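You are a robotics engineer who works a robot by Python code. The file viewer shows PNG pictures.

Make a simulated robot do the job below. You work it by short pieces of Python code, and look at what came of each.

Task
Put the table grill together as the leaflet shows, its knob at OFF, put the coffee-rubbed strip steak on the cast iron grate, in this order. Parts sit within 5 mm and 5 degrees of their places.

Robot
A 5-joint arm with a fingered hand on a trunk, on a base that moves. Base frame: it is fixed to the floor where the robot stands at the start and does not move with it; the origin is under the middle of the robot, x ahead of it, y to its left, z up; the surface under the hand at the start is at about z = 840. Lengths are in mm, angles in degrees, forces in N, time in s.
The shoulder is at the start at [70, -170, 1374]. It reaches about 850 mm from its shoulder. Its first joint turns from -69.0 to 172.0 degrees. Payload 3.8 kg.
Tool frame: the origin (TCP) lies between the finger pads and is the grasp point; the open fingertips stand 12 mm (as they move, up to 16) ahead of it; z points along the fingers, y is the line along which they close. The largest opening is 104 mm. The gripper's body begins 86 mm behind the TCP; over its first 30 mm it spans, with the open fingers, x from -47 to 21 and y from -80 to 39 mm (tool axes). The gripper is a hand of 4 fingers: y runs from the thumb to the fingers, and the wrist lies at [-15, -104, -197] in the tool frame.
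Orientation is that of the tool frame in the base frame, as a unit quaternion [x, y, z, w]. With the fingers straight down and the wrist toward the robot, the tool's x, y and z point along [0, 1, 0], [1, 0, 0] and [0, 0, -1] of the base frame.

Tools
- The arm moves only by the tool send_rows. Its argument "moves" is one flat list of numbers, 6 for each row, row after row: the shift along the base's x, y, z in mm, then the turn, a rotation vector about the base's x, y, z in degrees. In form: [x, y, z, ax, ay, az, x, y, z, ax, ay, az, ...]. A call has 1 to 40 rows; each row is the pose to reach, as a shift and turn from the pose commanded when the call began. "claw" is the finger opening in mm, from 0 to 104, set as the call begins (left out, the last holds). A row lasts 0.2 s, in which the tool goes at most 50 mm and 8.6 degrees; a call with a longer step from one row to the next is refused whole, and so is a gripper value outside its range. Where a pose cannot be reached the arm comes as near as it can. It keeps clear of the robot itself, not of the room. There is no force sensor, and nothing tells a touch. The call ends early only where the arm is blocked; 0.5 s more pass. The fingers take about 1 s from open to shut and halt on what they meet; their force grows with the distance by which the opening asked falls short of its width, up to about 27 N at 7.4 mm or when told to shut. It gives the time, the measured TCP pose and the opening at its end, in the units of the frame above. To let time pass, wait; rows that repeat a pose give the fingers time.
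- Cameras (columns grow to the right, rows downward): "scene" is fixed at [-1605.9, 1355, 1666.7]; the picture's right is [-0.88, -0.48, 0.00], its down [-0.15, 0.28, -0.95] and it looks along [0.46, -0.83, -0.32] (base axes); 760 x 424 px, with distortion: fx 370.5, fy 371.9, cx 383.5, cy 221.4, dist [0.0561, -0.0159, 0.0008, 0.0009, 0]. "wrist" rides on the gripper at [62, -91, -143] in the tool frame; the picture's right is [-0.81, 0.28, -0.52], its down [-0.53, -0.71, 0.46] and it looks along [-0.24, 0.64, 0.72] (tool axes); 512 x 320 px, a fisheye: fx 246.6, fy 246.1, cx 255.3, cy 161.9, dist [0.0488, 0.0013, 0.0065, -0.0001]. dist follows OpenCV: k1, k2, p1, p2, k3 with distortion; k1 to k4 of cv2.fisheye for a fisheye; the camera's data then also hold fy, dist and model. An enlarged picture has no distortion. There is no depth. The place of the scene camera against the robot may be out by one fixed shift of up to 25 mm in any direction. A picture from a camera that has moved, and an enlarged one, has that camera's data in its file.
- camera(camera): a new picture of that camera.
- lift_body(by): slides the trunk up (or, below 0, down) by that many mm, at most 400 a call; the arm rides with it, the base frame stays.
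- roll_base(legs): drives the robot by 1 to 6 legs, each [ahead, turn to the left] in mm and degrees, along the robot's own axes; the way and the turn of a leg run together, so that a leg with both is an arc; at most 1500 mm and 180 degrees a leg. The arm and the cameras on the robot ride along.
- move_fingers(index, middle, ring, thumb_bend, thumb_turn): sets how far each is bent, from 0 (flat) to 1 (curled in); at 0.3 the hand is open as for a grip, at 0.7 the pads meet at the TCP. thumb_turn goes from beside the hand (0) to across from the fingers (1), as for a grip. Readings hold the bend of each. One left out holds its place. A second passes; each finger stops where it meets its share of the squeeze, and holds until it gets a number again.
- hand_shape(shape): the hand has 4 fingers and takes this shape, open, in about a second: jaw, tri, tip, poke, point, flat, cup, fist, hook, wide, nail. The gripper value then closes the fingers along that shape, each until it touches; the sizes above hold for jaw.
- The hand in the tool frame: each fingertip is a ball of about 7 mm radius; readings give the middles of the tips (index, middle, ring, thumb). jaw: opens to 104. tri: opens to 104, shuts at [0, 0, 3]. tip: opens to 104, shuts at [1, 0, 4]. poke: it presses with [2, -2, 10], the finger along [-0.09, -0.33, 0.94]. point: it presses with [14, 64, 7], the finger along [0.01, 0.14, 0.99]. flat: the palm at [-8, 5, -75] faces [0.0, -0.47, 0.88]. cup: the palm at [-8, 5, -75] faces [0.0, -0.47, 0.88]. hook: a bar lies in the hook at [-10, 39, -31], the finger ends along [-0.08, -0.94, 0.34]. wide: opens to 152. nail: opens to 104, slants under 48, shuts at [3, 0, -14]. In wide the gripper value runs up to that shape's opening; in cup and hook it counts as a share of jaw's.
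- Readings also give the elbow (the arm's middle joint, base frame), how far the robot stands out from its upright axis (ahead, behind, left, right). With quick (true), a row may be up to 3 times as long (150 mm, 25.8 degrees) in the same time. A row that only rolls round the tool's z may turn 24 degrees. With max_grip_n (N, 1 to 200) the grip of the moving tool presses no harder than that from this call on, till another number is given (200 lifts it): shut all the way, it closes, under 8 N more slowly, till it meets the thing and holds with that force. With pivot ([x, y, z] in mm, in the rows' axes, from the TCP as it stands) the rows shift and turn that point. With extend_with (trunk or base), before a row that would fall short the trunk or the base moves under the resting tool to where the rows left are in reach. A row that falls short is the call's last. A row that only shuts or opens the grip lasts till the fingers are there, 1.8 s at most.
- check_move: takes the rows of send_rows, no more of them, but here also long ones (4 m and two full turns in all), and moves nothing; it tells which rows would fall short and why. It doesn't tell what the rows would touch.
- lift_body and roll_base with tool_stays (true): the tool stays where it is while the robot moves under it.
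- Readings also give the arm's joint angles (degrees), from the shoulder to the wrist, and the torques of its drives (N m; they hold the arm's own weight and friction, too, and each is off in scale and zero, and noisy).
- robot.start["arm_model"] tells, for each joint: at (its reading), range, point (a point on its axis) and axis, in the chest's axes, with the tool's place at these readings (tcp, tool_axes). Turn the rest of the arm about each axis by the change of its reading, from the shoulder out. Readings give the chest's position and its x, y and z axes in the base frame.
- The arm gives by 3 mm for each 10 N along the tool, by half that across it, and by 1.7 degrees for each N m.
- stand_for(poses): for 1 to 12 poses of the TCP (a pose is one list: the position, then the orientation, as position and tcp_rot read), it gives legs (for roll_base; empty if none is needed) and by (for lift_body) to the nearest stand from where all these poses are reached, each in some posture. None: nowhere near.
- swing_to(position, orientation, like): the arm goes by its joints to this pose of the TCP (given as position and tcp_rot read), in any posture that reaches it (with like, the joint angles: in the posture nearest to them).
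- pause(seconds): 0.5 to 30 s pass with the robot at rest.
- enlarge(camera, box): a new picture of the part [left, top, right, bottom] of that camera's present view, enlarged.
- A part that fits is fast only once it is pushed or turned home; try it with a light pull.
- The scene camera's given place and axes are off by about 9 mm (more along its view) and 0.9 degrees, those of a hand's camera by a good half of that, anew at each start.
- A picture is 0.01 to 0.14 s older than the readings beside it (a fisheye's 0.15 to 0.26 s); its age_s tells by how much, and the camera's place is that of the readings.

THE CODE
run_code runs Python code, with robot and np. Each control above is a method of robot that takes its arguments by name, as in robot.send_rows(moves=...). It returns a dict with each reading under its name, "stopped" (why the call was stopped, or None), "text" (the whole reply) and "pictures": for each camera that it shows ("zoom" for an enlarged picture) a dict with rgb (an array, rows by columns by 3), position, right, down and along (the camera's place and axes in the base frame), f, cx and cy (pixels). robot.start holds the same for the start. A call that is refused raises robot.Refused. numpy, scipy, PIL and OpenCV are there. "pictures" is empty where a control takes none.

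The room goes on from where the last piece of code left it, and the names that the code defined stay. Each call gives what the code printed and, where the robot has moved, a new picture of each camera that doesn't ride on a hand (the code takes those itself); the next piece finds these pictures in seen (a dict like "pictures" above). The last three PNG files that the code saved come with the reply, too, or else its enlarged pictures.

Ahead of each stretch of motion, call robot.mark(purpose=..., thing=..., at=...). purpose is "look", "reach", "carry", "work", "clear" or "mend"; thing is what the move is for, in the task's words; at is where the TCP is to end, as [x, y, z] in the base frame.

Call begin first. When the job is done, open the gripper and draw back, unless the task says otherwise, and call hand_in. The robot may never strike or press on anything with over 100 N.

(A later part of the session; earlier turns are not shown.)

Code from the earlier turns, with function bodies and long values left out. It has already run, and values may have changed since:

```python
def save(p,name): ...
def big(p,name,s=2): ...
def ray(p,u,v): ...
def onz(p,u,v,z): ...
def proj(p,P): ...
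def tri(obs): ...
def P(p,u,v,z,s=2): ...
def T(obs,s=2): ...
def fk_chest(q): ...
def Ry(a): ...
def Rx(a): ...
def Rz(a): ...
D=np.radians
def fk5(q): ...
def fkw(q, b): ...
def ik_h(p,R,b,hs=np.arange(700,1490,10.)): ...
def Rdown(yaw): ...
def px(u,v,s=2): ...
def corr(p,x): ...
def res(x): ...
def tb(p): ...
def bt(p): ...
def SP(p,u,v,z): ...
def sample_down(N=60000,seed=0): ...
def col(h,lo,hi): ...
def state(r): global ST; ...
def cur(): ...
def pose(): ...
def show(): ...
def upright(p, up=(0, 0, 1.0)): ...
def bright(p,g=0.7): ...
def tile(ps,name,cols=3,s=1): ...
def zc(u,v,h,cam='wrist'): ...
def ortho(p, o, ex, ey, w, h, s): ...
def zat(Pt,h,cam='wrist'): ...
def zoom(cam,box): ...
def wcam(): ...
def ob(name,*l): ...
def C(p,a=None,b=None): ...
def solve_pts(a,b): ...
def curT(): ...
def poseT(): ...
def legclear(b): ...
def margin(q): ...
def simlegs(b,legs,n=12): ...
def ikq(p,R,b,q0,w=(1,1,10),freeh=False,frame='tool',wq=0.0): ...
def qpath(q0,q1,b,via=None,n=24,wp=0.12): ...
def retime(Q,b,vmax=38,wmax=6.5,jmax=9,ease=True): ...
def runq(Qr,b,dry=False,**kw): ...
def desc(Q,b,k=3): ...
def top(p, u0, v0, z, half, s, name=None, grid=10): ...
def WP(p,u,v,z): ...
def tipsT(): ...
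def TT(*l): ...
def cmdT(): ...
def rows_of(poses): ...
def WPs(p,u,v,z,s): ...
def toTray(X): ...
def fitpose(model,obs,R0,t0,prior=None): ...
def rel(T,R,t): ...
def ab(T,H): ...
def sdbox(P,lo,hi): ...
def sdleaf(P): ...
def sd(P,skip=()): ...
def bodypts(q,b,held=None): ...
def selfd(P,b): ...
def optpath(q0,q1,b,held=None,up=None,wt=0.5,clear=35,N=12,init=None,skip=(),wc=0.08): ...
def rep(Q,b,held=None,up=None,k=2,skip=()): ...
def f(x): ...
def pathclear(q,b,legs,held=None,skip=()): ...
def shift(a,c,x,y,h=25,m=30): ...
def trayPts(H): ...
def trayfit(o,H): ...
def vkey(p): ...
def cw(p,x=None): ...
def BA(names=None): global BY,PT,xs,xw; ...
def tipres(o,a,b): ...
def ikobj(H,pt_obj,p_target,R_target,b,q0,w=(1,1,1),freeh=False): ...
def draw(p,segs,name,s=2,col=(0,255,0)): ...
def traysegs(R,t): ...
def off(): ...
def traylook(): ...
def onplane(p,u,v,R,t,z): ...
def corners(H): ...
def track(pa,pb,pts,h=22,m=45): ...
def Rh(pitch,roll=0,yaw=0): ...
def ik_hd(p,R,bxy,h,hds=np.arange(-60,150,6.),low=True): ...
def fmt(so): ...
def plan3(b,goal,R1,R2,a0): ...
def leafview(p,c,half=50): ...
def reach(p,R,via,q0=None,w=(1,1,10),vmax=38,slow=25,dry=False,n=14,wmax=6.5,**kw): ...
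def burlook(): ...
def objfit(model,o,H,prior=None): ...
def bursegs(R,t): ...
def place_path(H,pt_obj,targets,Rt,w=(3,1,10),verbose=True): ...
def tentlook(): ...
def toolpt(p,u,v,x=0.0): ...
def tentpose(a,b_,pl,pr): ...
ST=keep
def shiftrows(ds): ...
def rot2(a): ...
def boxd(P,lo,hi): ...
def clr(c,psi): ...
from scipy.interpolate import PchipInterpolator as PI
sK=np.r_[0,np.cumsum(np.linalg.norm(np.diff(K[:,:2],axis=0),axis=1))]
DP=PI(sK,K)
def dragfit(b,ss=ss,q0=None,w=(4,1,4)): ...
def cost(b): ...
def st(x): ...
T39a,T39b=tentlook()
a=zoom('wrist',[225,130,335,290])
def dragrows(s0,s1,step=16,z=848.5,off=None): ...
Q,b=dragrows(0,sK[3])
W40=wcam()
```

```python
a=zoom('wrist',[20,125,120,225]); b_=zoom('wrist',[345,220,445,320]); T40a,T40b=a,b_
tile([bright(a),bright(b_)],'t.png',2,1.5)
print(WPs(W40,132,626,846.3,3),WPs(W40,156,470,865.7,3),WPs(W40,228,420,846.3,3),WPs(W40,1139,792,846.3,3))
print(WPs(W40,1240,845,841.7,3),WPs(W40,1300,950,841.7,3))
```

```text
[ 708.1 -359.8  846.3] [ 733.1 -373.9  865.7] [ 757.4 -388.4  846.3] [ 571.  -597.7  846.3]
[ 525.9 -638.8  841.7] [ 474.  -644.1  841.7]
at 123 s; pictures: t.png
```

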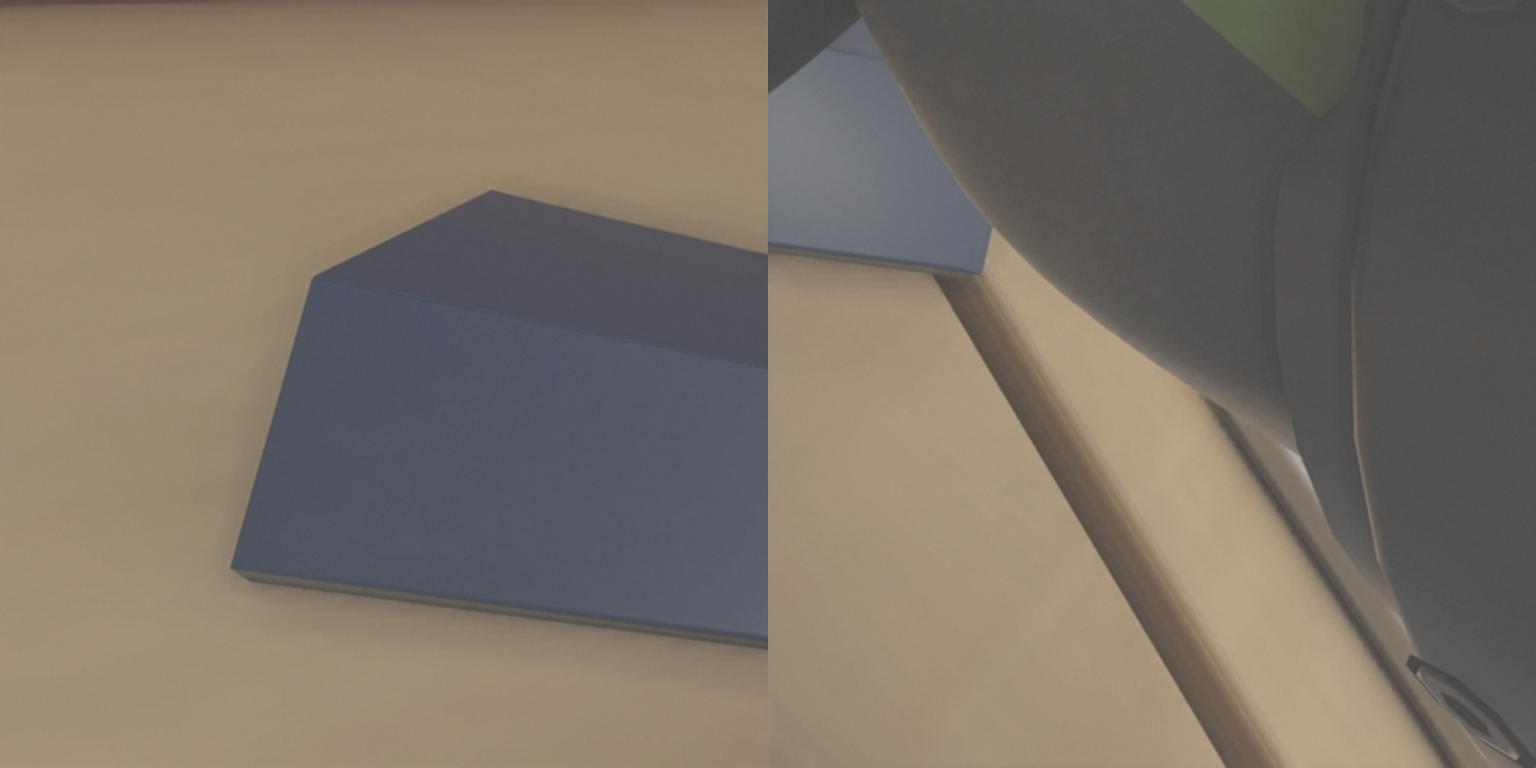

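```python
print(tentpose(T40a,T40b,[(231,568),(313,278),(492,190)],[(982-768,273),(982-768,273),(982-768,273)]))
q,b=curT()
for (u_,v_,ys) in [(621.7,-566.6,(-30,-40,-50)),(560,-580,(-50,-60,-70)),(490,-586,(-65,-75,-85)),(420,-586,(-75,-85,-95)),(335,-584,(-85,-95))]:
    for y_ in ys:
        qq,_,ep,er=ikq(np.array([u_,v_,850]),Rdown(y_),b,q,w=(4,1,4)); print(u_,y_,np.round(qq),np.round(er,1))
```

```text
[ 707.3 -359.3  846.3] [ 732.6 -373.5  865.7] [ 757.5 -388.3  846.3] [ 569.6 -598.4  846.3] [ 576.9 -576.1  865.7] [ 569.6 -598.4  846.3]
(array([ 651. , -486.1,  841.8]), np.float64(-35.94442990380895))
621.7 -30 [  0.  38.  80. -71.  63.] [-0.9 -9.3  0.3]
621.7 -40 [  1.  38.  79. -74.  73.] [-0.7 -5.4  0.2]
621.7 -50 [  2.  37.  79. -77.  82.] [-0.3 -1.4  0.1]
560 -50 [ -9.  39.  91. -84.  87.] [-1.3 -4.9  0.2]
560 -60 [ -6.  38.  89. -88.  95.] [-1.1 -2.4  0.1]
560 -70 [ -4.  37.  87. -92. 102.] [-0.8 -0.7  0. ]
490 -65 [-21.  40. 103. -90. 111.] [-1.4  2.7 -0.1]
490 -75 [-18.  38. 102. -95. 118.] [-1.4  4.6 -0.1]
490 -85 [-16.  36. 100. -99. 125.] [-1.4  6.9 -0.2]
420 -75 [-28.  37. 112. -98. 122.] [-0.5  2.2 -0.1]
420 -85 [ -26.   36.  110. -102.  131.] [-0.8  5.3 -0.2]
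420 -95 [ -24.   34.  109. -106.  139.] [-0.9  8.7 -0.3]
335 -85 [ -35.   32.  119. -106.  131.] [ 0.2 -1.2  0. ]
335 -95 [ -34.   31.  118. -109.  141.] [-0.3  3.4 -0.1]
at 123 s; pictures: none, as the robot has not moved
```

```python
Q=reach([620.8,-566.8,849.5],Rdown(-38),via=[[662,-500,872],[625,-560,874],[620.8,-566.8,866]],w=(4,1,4),vmax=26,claw=63,max_grip_n=200)
print(tipsT())
r=state(robot.send_rows(moves=[0]*6,claw=0,max_grip_n=8)); show(); print(tipsT(),ST['joint torques'])
K=np.array([[620.8,-566.8,-38],[590,-569,-50],[555,-571,-61],[500,-577,-73],[430,-584,-85],[380,-585,-91],[330,-584,-95]])
sK=np.r_[0,np.cumsum(np.linalg.norm(np.diff(K[:,:2],axis=0),axis=1))]; DP=PI(sK,K)
Q,b=dragrows(0,sK[3],z=849.5); runq(Q,b)
print(tipsT(),ST['joint torques'])
W41=wcam(); big(bright(W41),'w.png',3)
```

```text
goal [  0.8  37.6  79.7 -73.5  70.9] pos err [ 0.  0. -0.] rot err [-0.8 -6.1  0.2]
t 124.9 stopped None | tcp(table) [ 620.4 -568.4  853.9] w 61.2 | base(table) [  -7.6 -344.  1373.5] hd 32.90 | q [  1.2  37.7  79.9 -75.   71. ] | model err [ 0.   0.9 -1.4] [0.  0.  0.1]
[[ 655.4 -586.   849.8]
 [ 643.9 -600.   851.9]
 [ 603.7 -577.4  912.2]
 [ 590.4 -543.6  850.9]]
t 125.8 stopped None | tcp(table) [ 621.4 -569.7  854.1] w 56.1 | base(table) [  -6.8 -344.2 1374.1] hd 32.89 | q [  1.2  37.8  79.8 -75.   71. ] | model err [ 0.1  0.6 -0.8] [-0.1  0.  -0. ]
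[[ 653.9 -585.3  848.4]
 [ 641.6 -597.9  851.2]
 [ 604.6 -578.7  912.4]
 [ 591.7 -545.9  850.1]] [5.21, 6.35, -0.99, 3.56, 0.06, 0.0, 0.04]
t 127.9 stopped None | tcp(table) [ 501.6 -575.5  853.9] w 50.1 | base(table) [  -7.1 -343.7 1374.1] hd 32.90 | q [-14.6  37.1 100.1 -96.2 112. ] | model err [1.2 0.4 0.3] [ 0.1 -0.1  0. ]
[[ 519.9 -603.   849.9]
 [ 502.5 -608.5  851.2]
 [ 473.2 -576.   915. ]
 [ 492.5 -543.5  850. ]] [0.16, 4.69, -0.98, 1.92, 0.01, -0.61, 0.07]
at 128 s; pictures: scene, w.png
```

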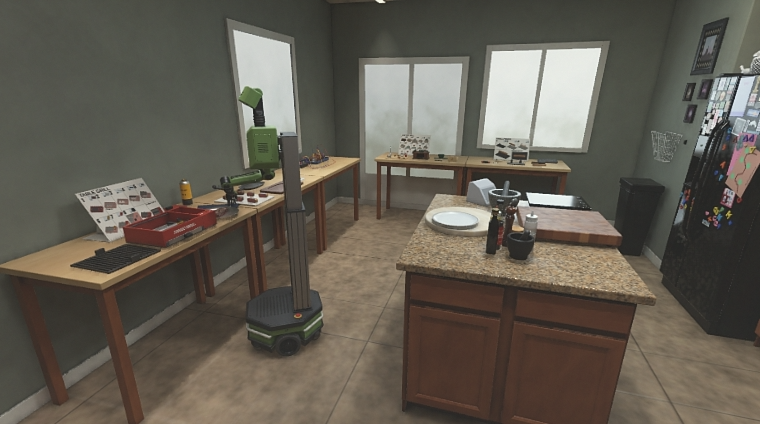

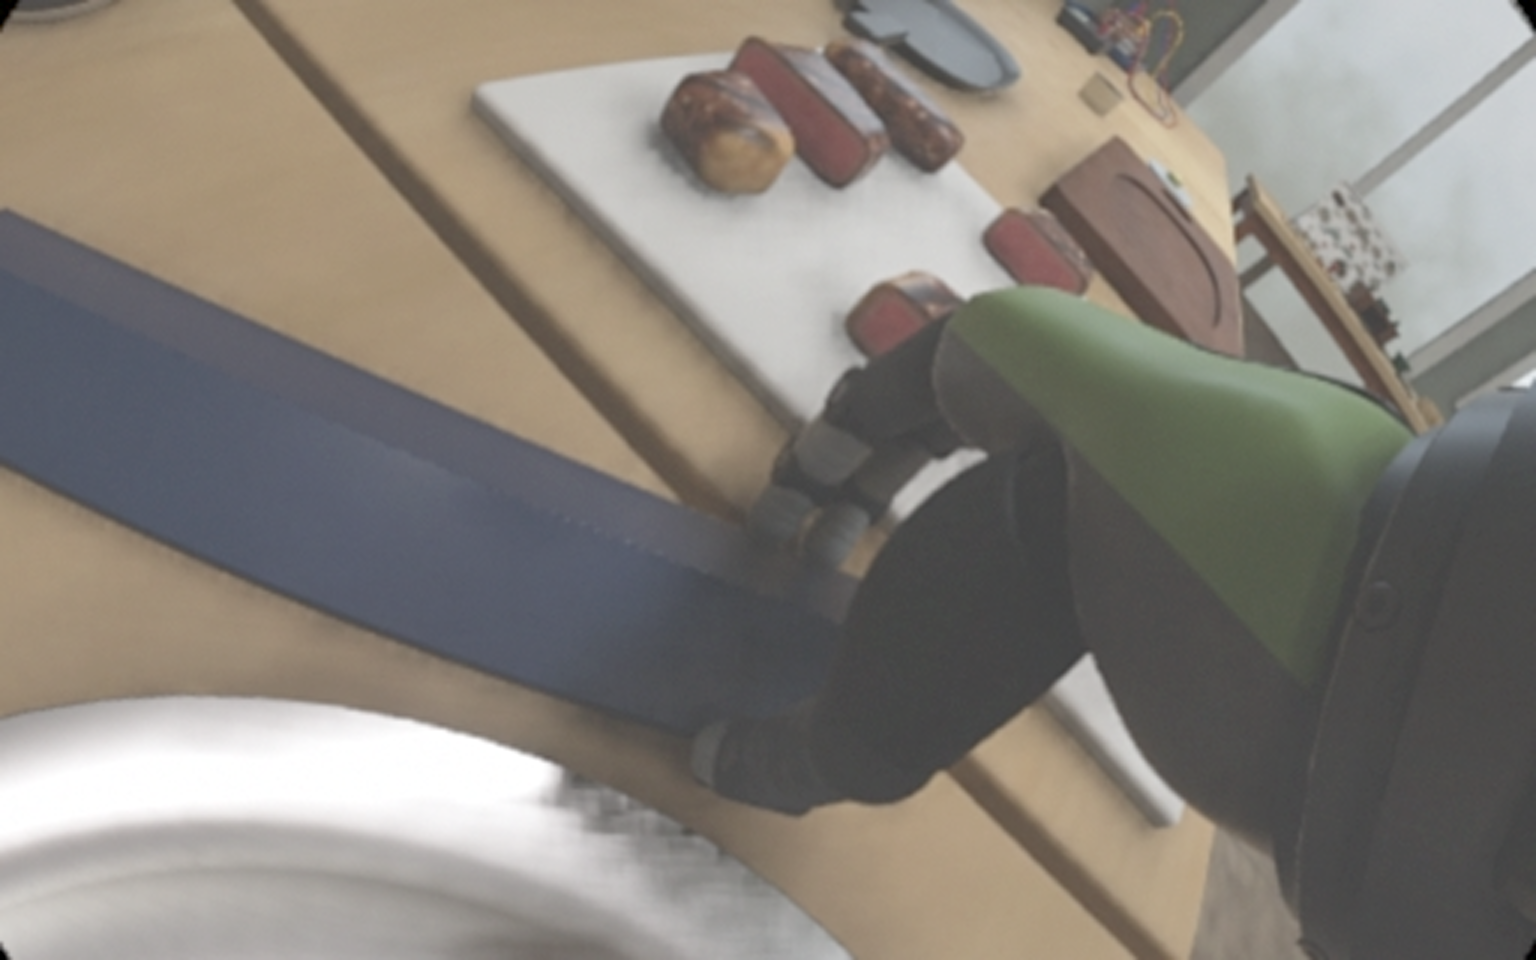

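```python
n1=WPs(W41,0,463,846.3,3); n2=WPs(W41,680,726,846.3,3); f1=WPs(W41,7,208,846.3,3); f2=WPs(W41,740,525,846.3,3)
print(n1,n2,f1,f2)
for a_,b_ in ((n1,n2),(f1,f2)): d=a_-b_; print(np.degrees(np.arctan2(-d[0],d[1])))
print('board',WPs(W41,472,103,841.7,3),WPs(W41,790,430,841.7,3),WPs(W41,1158,828,841.7,3))
print('plate',[np.round(WPs(W41,x,y,862,3)[:2]) for x,y in((0,717),(250,695),(560,765),(700,838),(860,958))])
print('edge',WPs(W41,1215,830,841.7,3),WPs(W41,1192,955,841.7,3))
```

```text
[ 641.7 -465.3  846.3] [ 504.1 -542.9  846.3] [ 713.9 -493.6  846.3] [ 525.8 -597.3  846.3]
-60.57964506470795
-61.1370541292228
board [ 701.6 -649.9  841.7] [ 535.2 -643.7  841.7] [ 339.8 -637.6  841.7]
plate [array([ 589., -443.]), array([ 565., -480.]), array([ 519., -512.]), array([ 490., -520.]), array([ 446., -522.])]
edge [ 302.7 -661.5  841.7] [ 302.9 -604.7  841.7]
at 128 s; pictures: none, as the robot has not moved
```

```python
K=np.array([[555,-571,-61],[500,-577,-73],[440,-581,-86],[385,-582,-94],[330,-582,-97]])
sK=np.r_[0,np.cumsum(np.linalg.norm(np.diff(K[:,:2],axis=0),axis=1))]; DP=PI(sK,K)
Q,b=dragrows(sK[1],sK[-1],z=849.5,step=18); runq(Q,b)
print(tipsT(),ST['joint torques'])
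W42=wcam(); big(bright(W42),'w.png',3)
```

```text
t 130.6 stopped None | tcp(table) [ 330.4 -578.6  852.7] w 48.8 | base(table) [  -7.3 -343.2 1374.1] hd 32.90 | q [ -34.2   30.2  119.6 -110.4  142.8] | model err [-0.6 -0.3  1.4] [-0.1  0.1 -0.1]
[[ 336.4 -609.1  849.1]
 [ 318.4 -609.2  849.1]
 [ 302.2 -568.   913. ]
 [ 335.6 -545.7  849.4]] [-4.4, 0.12, -1.09, 1.28, 0.1, 0.03, -0.2]
at 131 s; pictures: scene, w.png
```

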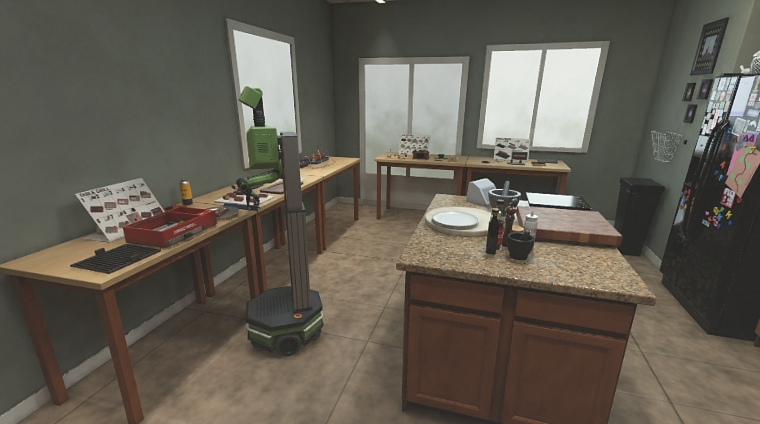

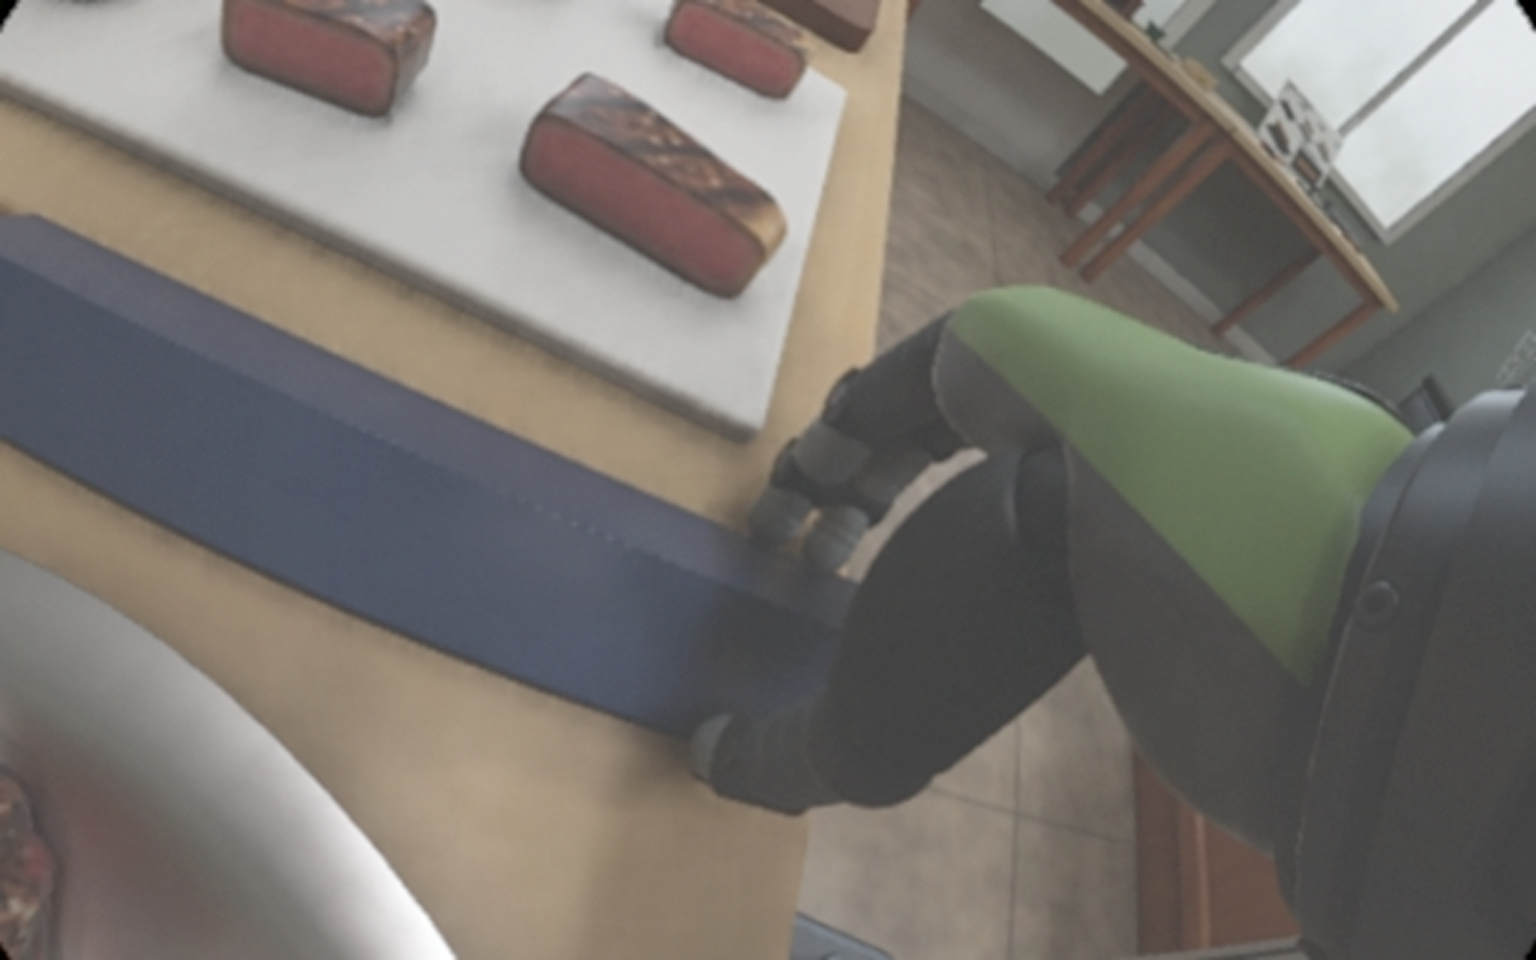

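```python
n1=WPs(W42,0,432,846.3,3); n2=WPs(W42,680,729,846.3,3); f1=WPs(W42,36,213,846.3,3); f2=WPs(W42,740,533,846.3,3)
print(n1,n2,f1,f2)
for a_,b_ in ((n1,n2),(f1,f2)): d=a_-b_; print(np.degrees(np.arctan2(-d[0],d[1])))
print('board',WPs(W42,750,442,841.7,3),WPs(W42,0,97,841.7,3))
print('edge',[WPs(W42,x,y,840.5,3) for x,y in((906,20),(873,350),(807,825),(790,958))])
a=zoom('wrist',[0,50,60,110]); e=zoom('wrist',[235,250,305,320]); tile([bright(a),bright(e)],'t.png',2,1.5); T42a,T42e=a,e
```

```text
[ 513.9 -544.6  846.3] [ 346.1 -549.3  846.3] [ 556.7 -600.6  846.3] [ 342.9 -605.7  846.3]
-88.39482155665978
-88.61535870306822
board [ 344.9 -641.   841.7] [ 616.4 -636.7  841.7]
edge [array([  303.2, -1182. ,   840.5]), array([ 306.1, -713.2,  840.5]), array([ 307.2, -538.1,  840.5]), array([ 306.1, -505.9,  840.5])]
at 131 s; pictures: t.png
```

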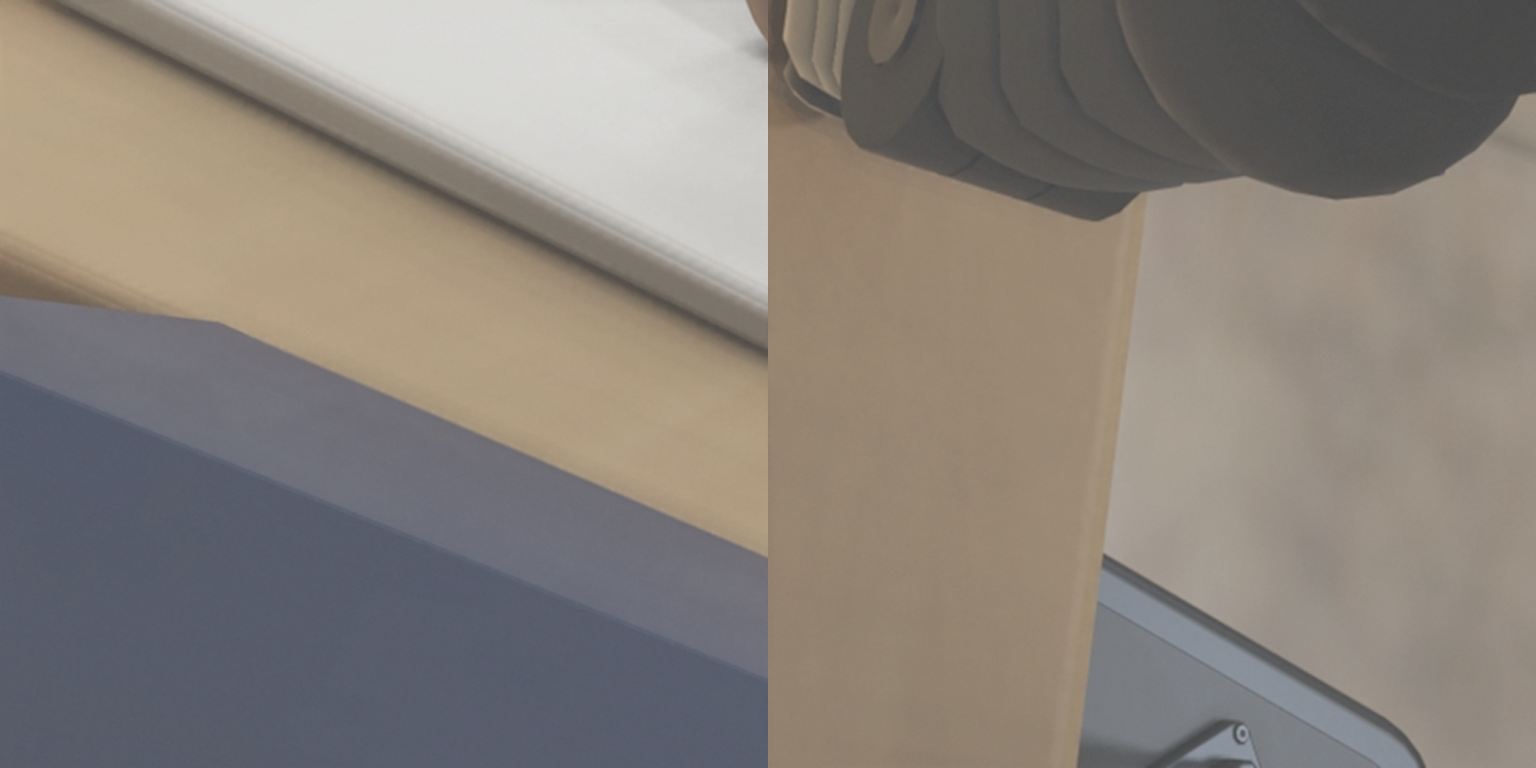

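```python
print(WPs(T42a,218,321,846.3,1.5))
Q=reach([424,-576,849.5],Rdown(-89),via=[[332,-578,872],[418,-576,876],[424,-576,866]],w=(4,1,4),vmax=30,claw=61,max_grip_n=200)
print(tipsT())
r=state(robot.send_rows(moves=[0]*6,claw=0,max_grip_n=8)); show(); print(tipsT(),ST['joint torques'])
K=np.array([[424,-576,-89],[372,-579,-90],[323,-581,-90]])
sK=np.r_[0,np.cumsum(np.linalg.norm(np.diff(K[:,:2],axis=0),axis=1))]; DP=PI(sK,K)
Q,b=dragrows(0,sK[-1],z=849.5,step=17); runq(Q,b)
print(tipsT(),ST['joint torques'])
W43=wcam(); big(bright(W43),'w.png',3)
```

```text
[ 556.4 -600.5  846.3]
goal [ -22.6   33.7  108.8 -105.4  131.2] pos err [-0.  0. -0.] rot err [-0.7  4.7 -0.1]
t 132.3 stopped None | tcp(table) [ 423.5 -573.4  851.3] w 60.8 | base(table) [  -7.4 -344.  1374.3] hd 32.89 | q [ -21.9   33.4  109.  -106.8  130.8] | model err [ 0.6 -0.1  1.1] [-0.1 -0.1 -0. ]
[[ 433.3 -610.7  848.2]
 [ 415.6 -613.   847.8]
 [ 394.5 -565.8  905.3]
 [ 423.4 -536.3  848.8]]
t 134.3 stopped None | tcp(table) [ 423.9 -573.9  851.6] w 52.1 | base(table) [  -7.4 -343.7 1374. ] hd 32.90 | q [ -21.9   33.5  109.  -106.9  130.8] | model err [ 0.4 -0.1  1. ] [-0.1  0.2 -0. ]
[[ 433.5 -606.1  849.1]
 [ 416.2 -608.2  847.7]
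 [ 393.8 -567.   910.1]
 [ 424.1 -539.7  848.5]] [-0.09, 4.48, -1.16, 2.71, 0.04, 0.52, 0.08]
t 136.1 stopped None | tcp(table) [ 324.7 -578.3  853.5] w 49.6 | base(table) [  -7.3 -344.3 1373.2] hd 32.90 | q [ -35.2   30.6  120.3 -109.1  135.5] | model err [-0.   0.2 -1.1] [0.  0.  0.1]
[[ 333.5 -610.6  849.6]
 [ 316.6 -611.6  849.7]
 [ 299.4 -573.1  916.4]
 [ 324.3 -546.4  850.3]] [-3.2, 1.72, -1.06, 2.1, 0.01, -0.4, -0.19]
at 136 s; pictures: scene, w.png
```

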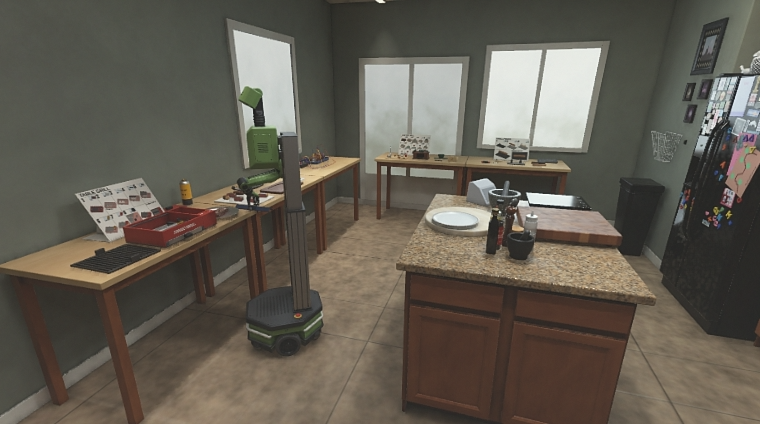

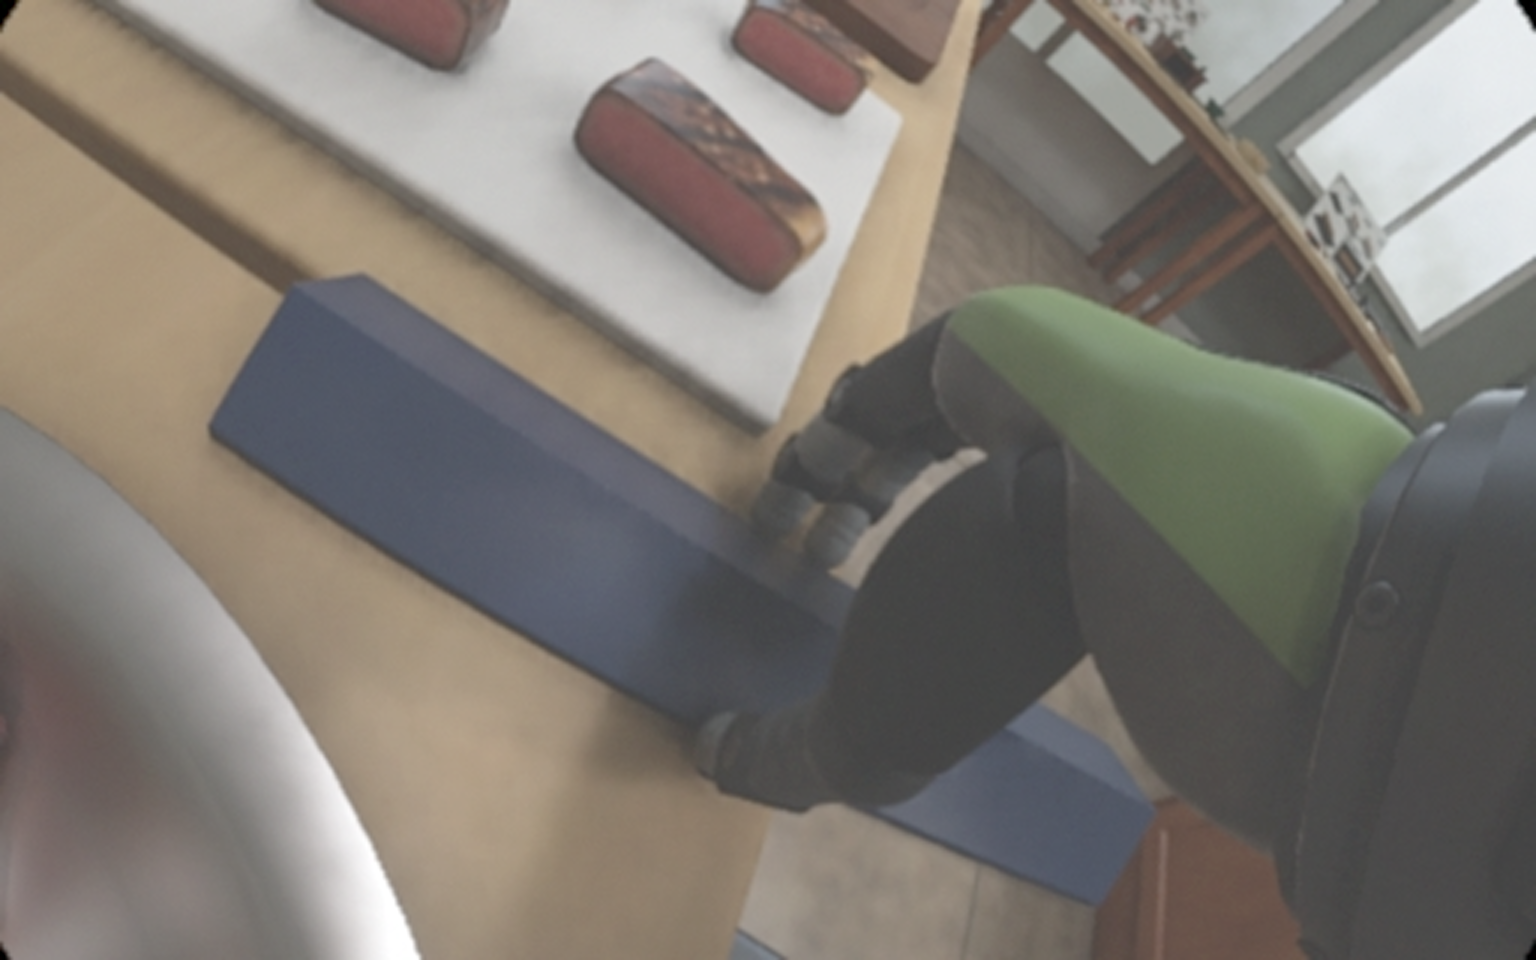

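```python
T43a=zoom('wrist',[55,75,135,155]); T43b=zoom('wrist',[320,235,400,315]); T43e=zoom('wrist',[215,250,285,320])
tile([bright(T43a),bright(T43b),bright(T43e)],'t.png',3,1)
```

```text
at 136 s; pictures: t.png
```

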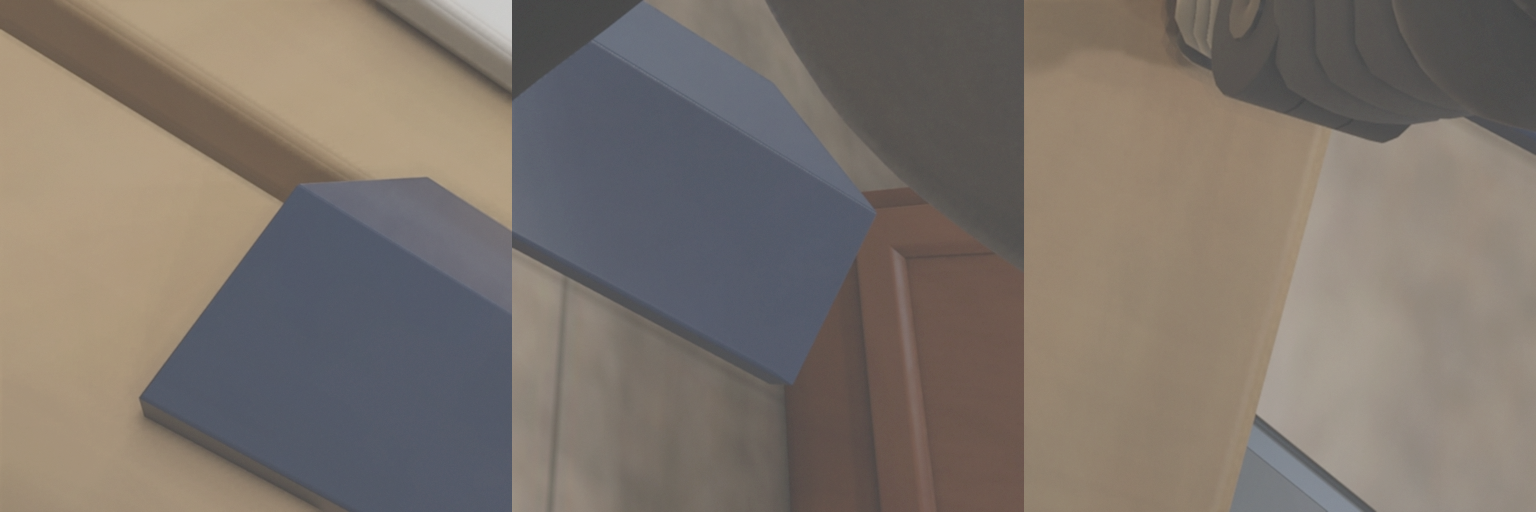

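```python
pts=[WP(T43a,139,399,846.3),WP(T43a,300,184,865.7),WP(T43a,428,177,846.3),WP(T43b,794-512,382,846.3),WP(T43b,876-512,212,865.7),WP(T43b,776-512,83,846.3)]
print(np.round(pts,1)); P_=np.array(pts); print('centre',P_[[0,2,3,5]].mean(0),P_[[1,4]].mean(0))
print('edge',WP(T43e,1330-1024,128,840),WP(T43e,1255-1024,415,840),WP(T43e,1231-1024,510,840))
print(poseT()[0],cmdT())
q,b=curT()
for z in (838,842):
  for rl in (0,):
    qq,_,ep,er=ikq(np.array([288,-579,z]),Rdown(-90),b,q,w=(4,1,4)); print(np.round(qq,1),er)
```

```text
[[ 485.  -569.   846.3]
 [ 479.3 -577.9  865.7]
 [ 488.5 -598.2  846.3]
 [ 221.4 -570.9  846.3]
 [ 233.6 -578.8  865.7]
 [ 224.6 -599.4  846.3]]
centre [ 354.9 -584.3  846.3] [ 356.5 -578.4  865.7]
edge [ 327.3 -540.4  840. ] [ 326.  -525.2  840. ] [ 325.6 -520.6  840. ]
[ 324.7 -578.3  853.5] [ 323.6 -580.3  849.5]
[ -37.4   27.5  119.3 -109.1  132.9] [ 0.6 -5.5  0.2]
[ -37.7   27.9  120.3 -109.5  133.4] [ 0.6 -5.1  0.2]
at 136 s; pictures: scene
```

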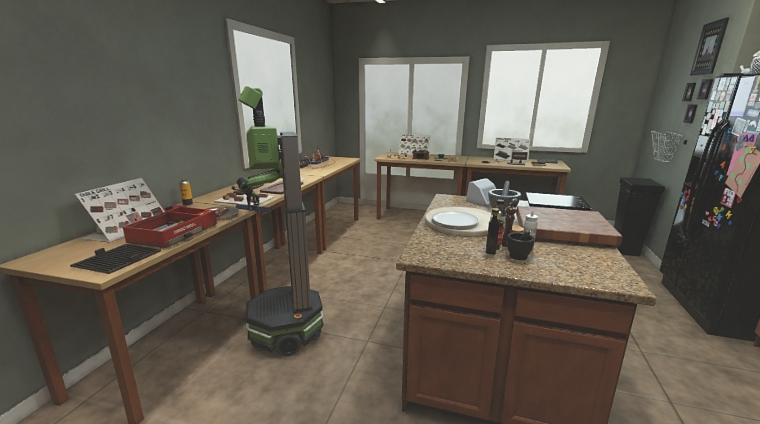

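```python
pts=[WPs(T43a,139,399,846.3,1),WPs(T43a,300,184,865.7,1),WPs(T43a,428,177,846.3,1),WPs(T43b,794-512,382,846.3,1),WPs(T43b,876-512,212,865.7,1),WPs(T43b,776-512,83,846.3,1)]
print(np.round(pts,1)); P_=np.array(pts); print('centre',P_[[0,2,3,5]].mean(0),P_[[1,4]].mean(0))
print('edge',WPs(T43e,1330-1024,128,840,1),WPs(T43e,1255-1024,415,840,1),WPs(T43e,1231-1024,510,840,1))
```

```text
[[ 459.  -548.9  846.3]
 [ 459.5 -578.   865.7]
 [ 459.2 -606.4  846.3]
 [ 183.7 -551.4  846.3]
 [ 183.8 -580.2  865.7]
 [ 183.7 -609.   846.3]]
centre [ 321.4 -578.9  846.3] [ 321.6 -579.1  865.7]
edge [ 306.1 -541.9  840. ] [ 306.  -512.2  840. ] [ 305.9 -503.8  840. ]
at 136 s; pictures: none, as the robot has not moved
```

```python
r=state(robot.send_rows(moves=shiftrows([[-3,0,0],[-6.5,0,0]]))); show()
robot.mark(purpose='reach',thing='heat tent',at=bt([287,-579.5,838]).tolist())
Q=reach([286.5,-580,838.5],Rdown(-89.5),via=[[318,-580,864],[288,-580,870],[286.5,-580,858]],w=(4,1,4),vmax=14,claw=68,max_grip_n=200)
print(tipsT(),ST['joint torques'])
W44=wcam(); big(bright(W44),'w.png',3)
s=zoom('scene',[235,180,275,215]); big(bright(s),'s.png',1.6)
```

```text
t 136.8 stopped None | tcp(table) [ 318.2 -579.5  853.8] w 49.6 | base(table) [  -7.1 -344.2 1373.1] hd 32.90 | q [ -36.2   30.5  121.  -109.   135.8] | model err [ 0.3  0.7 -1. ] [ 0.  -0.   0.1]
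goal [ -37.8   27.7  119.6 -108.9  132.6] pos err [ 0. -0.  0.] rot err [ 0.7 -5.7  0.2]
t 138.3 stopped None | tcp(table) [ 286.3 -579.9  839.8] w 67.0 | base(table) [  -7.3 -344.3 1372.7] hd 32.90 | q [ -37.6   27.5  119.7 -109.4  132.3] | model err [-1.   0.7 -1.1] [-0.1 -0.   0. ]
[[ 295.3 -621.2  835.1]
 [ 278.4 -620.3  835.7]
 [ 267.5 -573.7  896.9]
 [ 286.9 -538.6  837.8]] [-1.64, 3.86, -1.02, 3.88, 0.05, -0.44, 0.1]
at 138 s; pictures: scene, w.png, s.png
```

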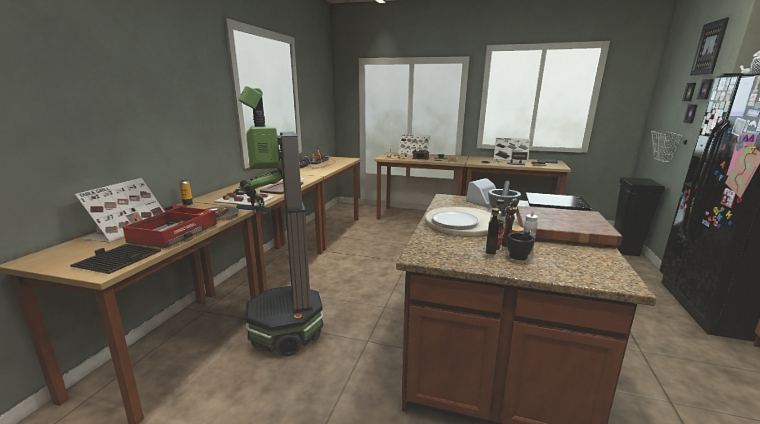

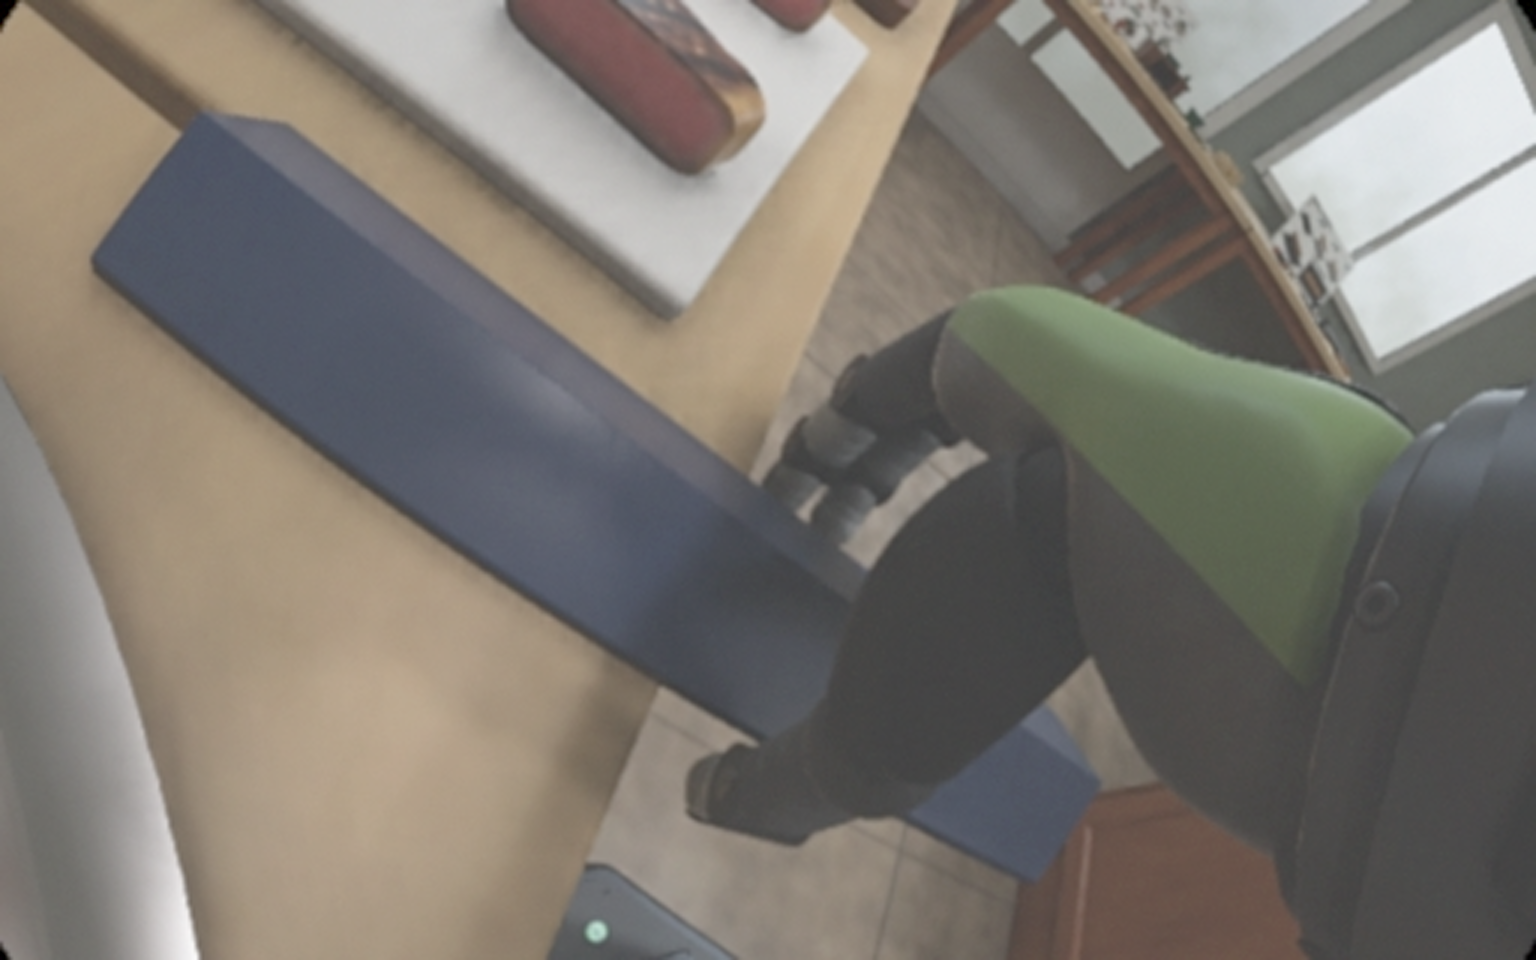

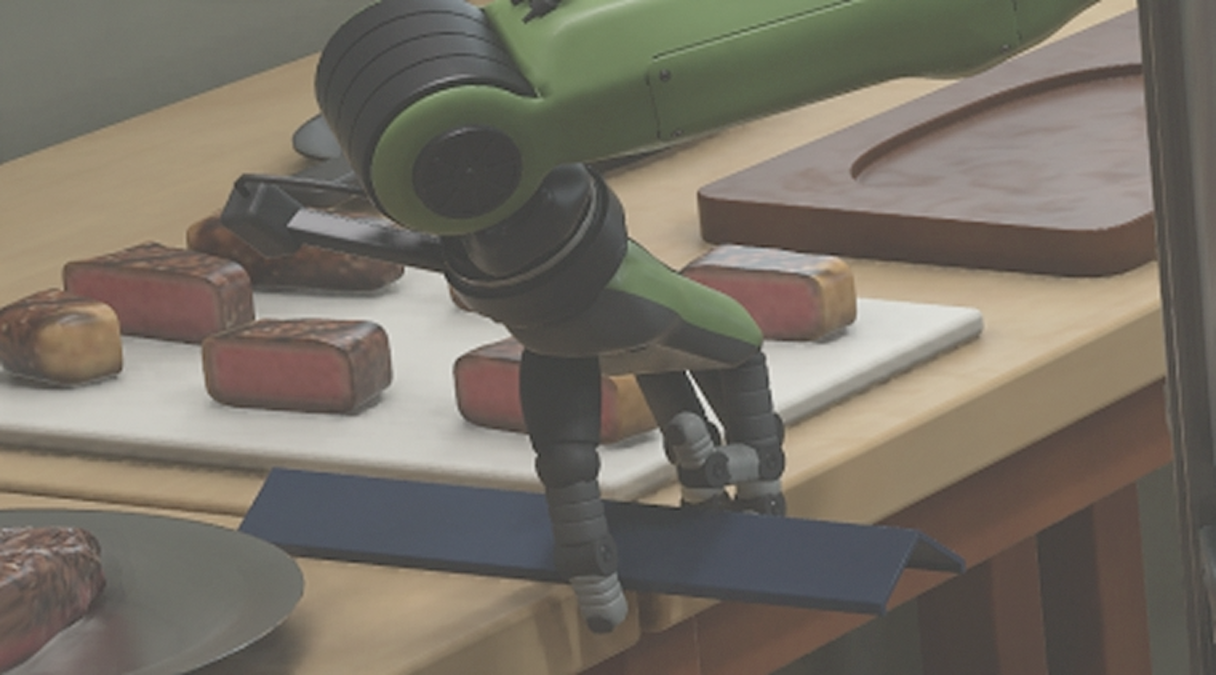

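```python
r=state(robot.send_rows(moves=shiftrows([[0,0,-0.5],[0,0,-0.5],[0,0,-0.5],[0,0,-0.5]]),claw=0,max_grip_n=18)); show()
print(tipsT(),ST['joint torques'],ST['fingertips'])
W45=wcam(); big(bright(W45),'w.png',3)
s=zoom('scene',[238,190,270,215]); big(bright(s),'s.png',1.6)
```

```text
t 140.2 stopped None | tcp(table) [ 286.4 -579.5  837.7] w 32.1 | base(table) [  -7.  -344.2 1372.6] hd 32.90 | q [ -37.5   27.5  119.4 -109.2  132.2] | model err [-0.1  0.2 -0.2] [ 0.  -0.1  0.2]
[[ 293.8 -596.8  835.5]
 [ 277.5 -594.   838.8]
 [ 268.4 -573.4  902.9]
 [ 286.8 -559.7  836.1]] [-2.17, 4.05, -0.78, 4.19, 0.11, -0.56, 0.1] [[7.6, 17.4, 1.2], [-9.0, 14.5, -0.3], [-24.9, -6.8, -62.8], [0.6, -19.8, 1.8]]
at 140 s; pictures: scene, w.png, s.png
```

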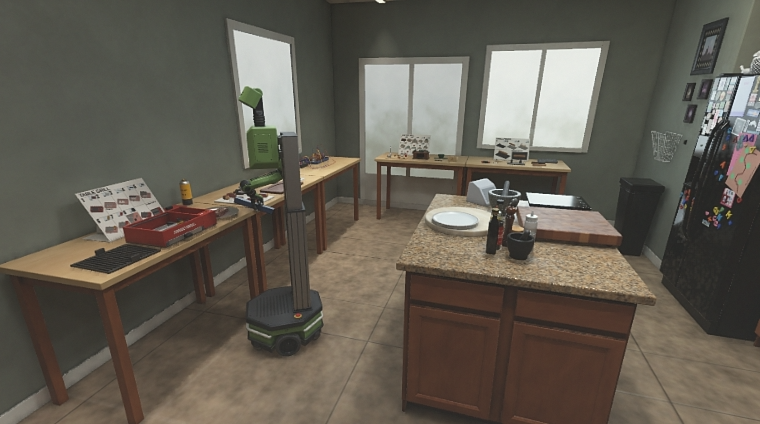

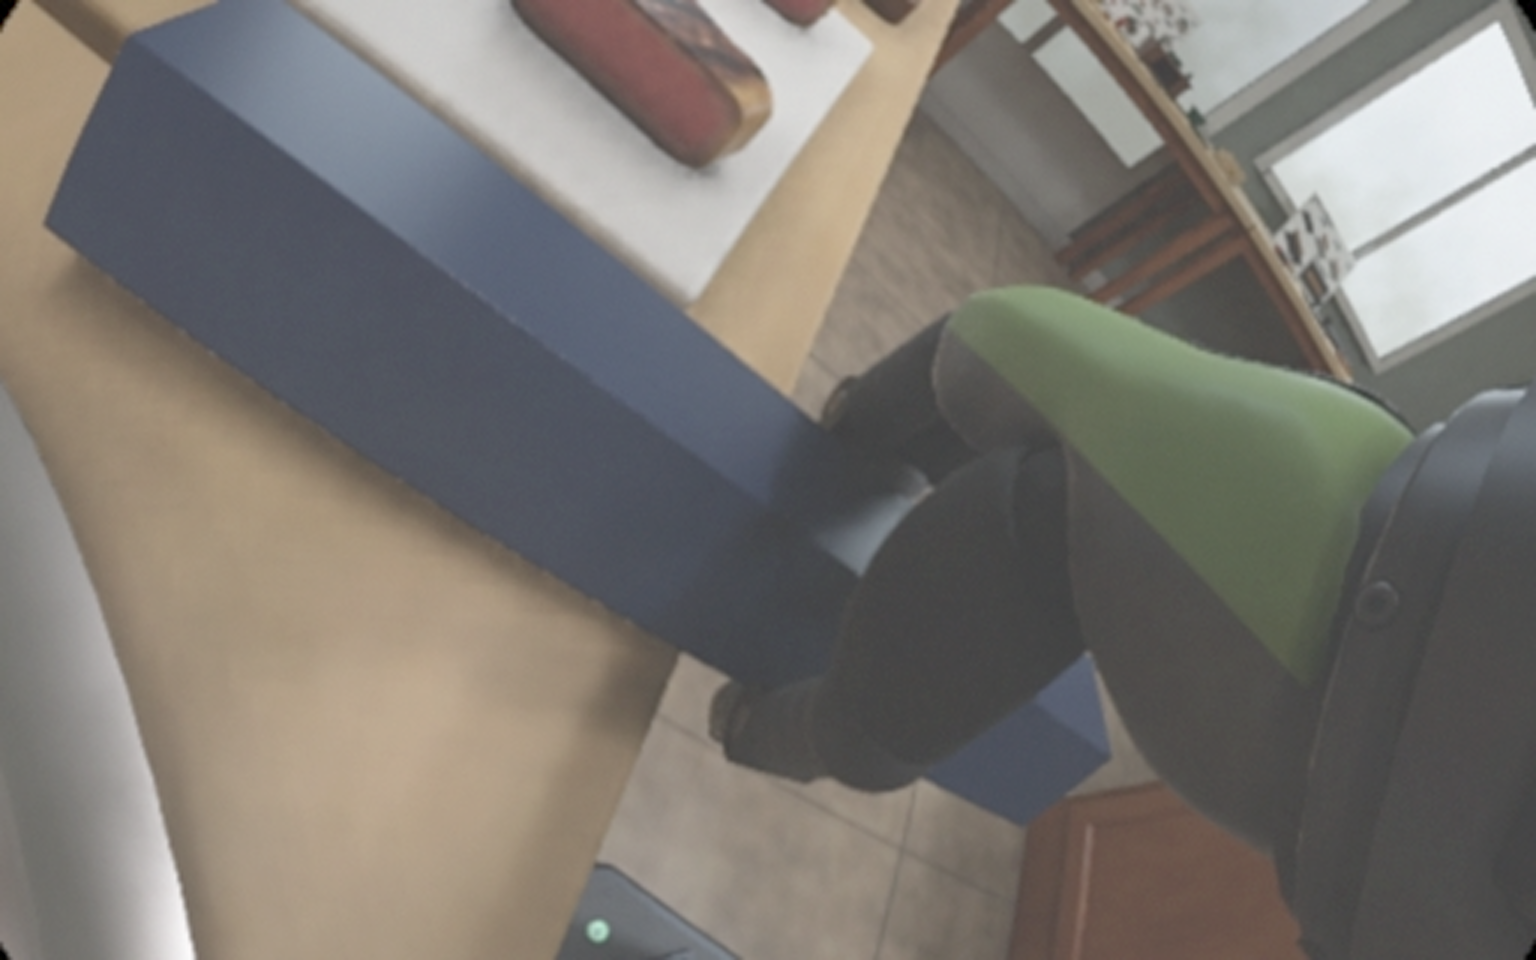

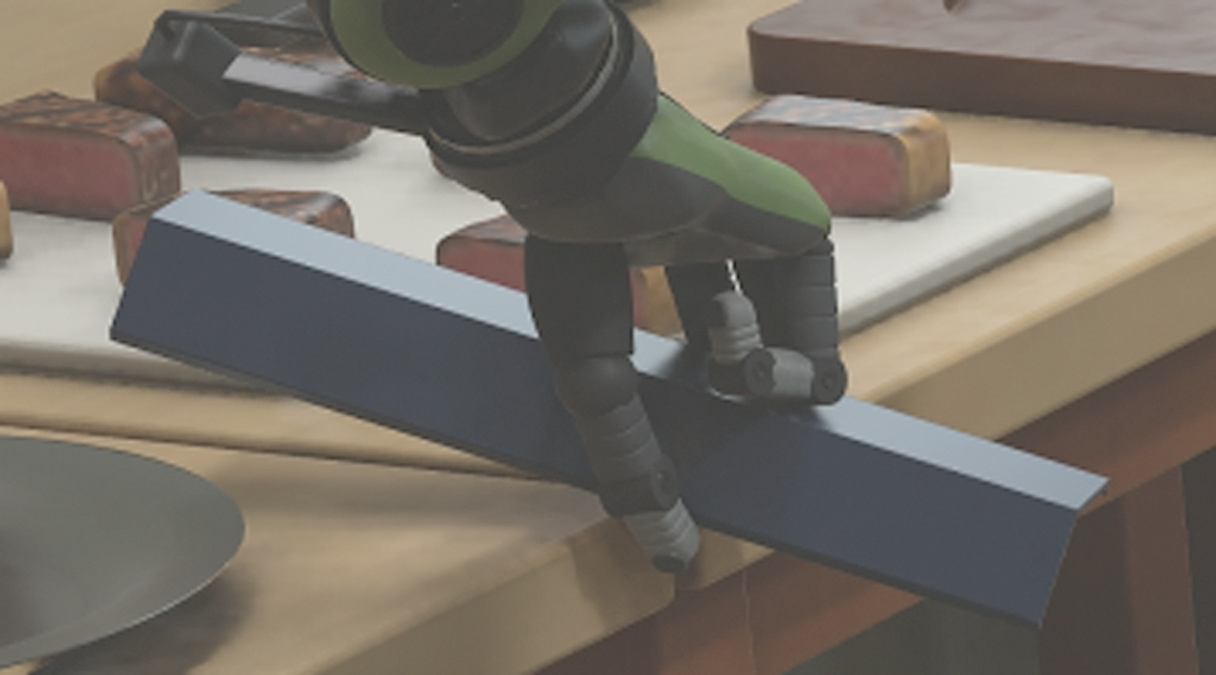

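```python
T45a=zoom('wrist',[5,0,105,100]); T45b=zoom('wrist',[300,200,390,290]); tile([bright(T45a),bright(T45b)],'t.png',2,1.5)
```

```text
at 140 s; pictures: t.png
```

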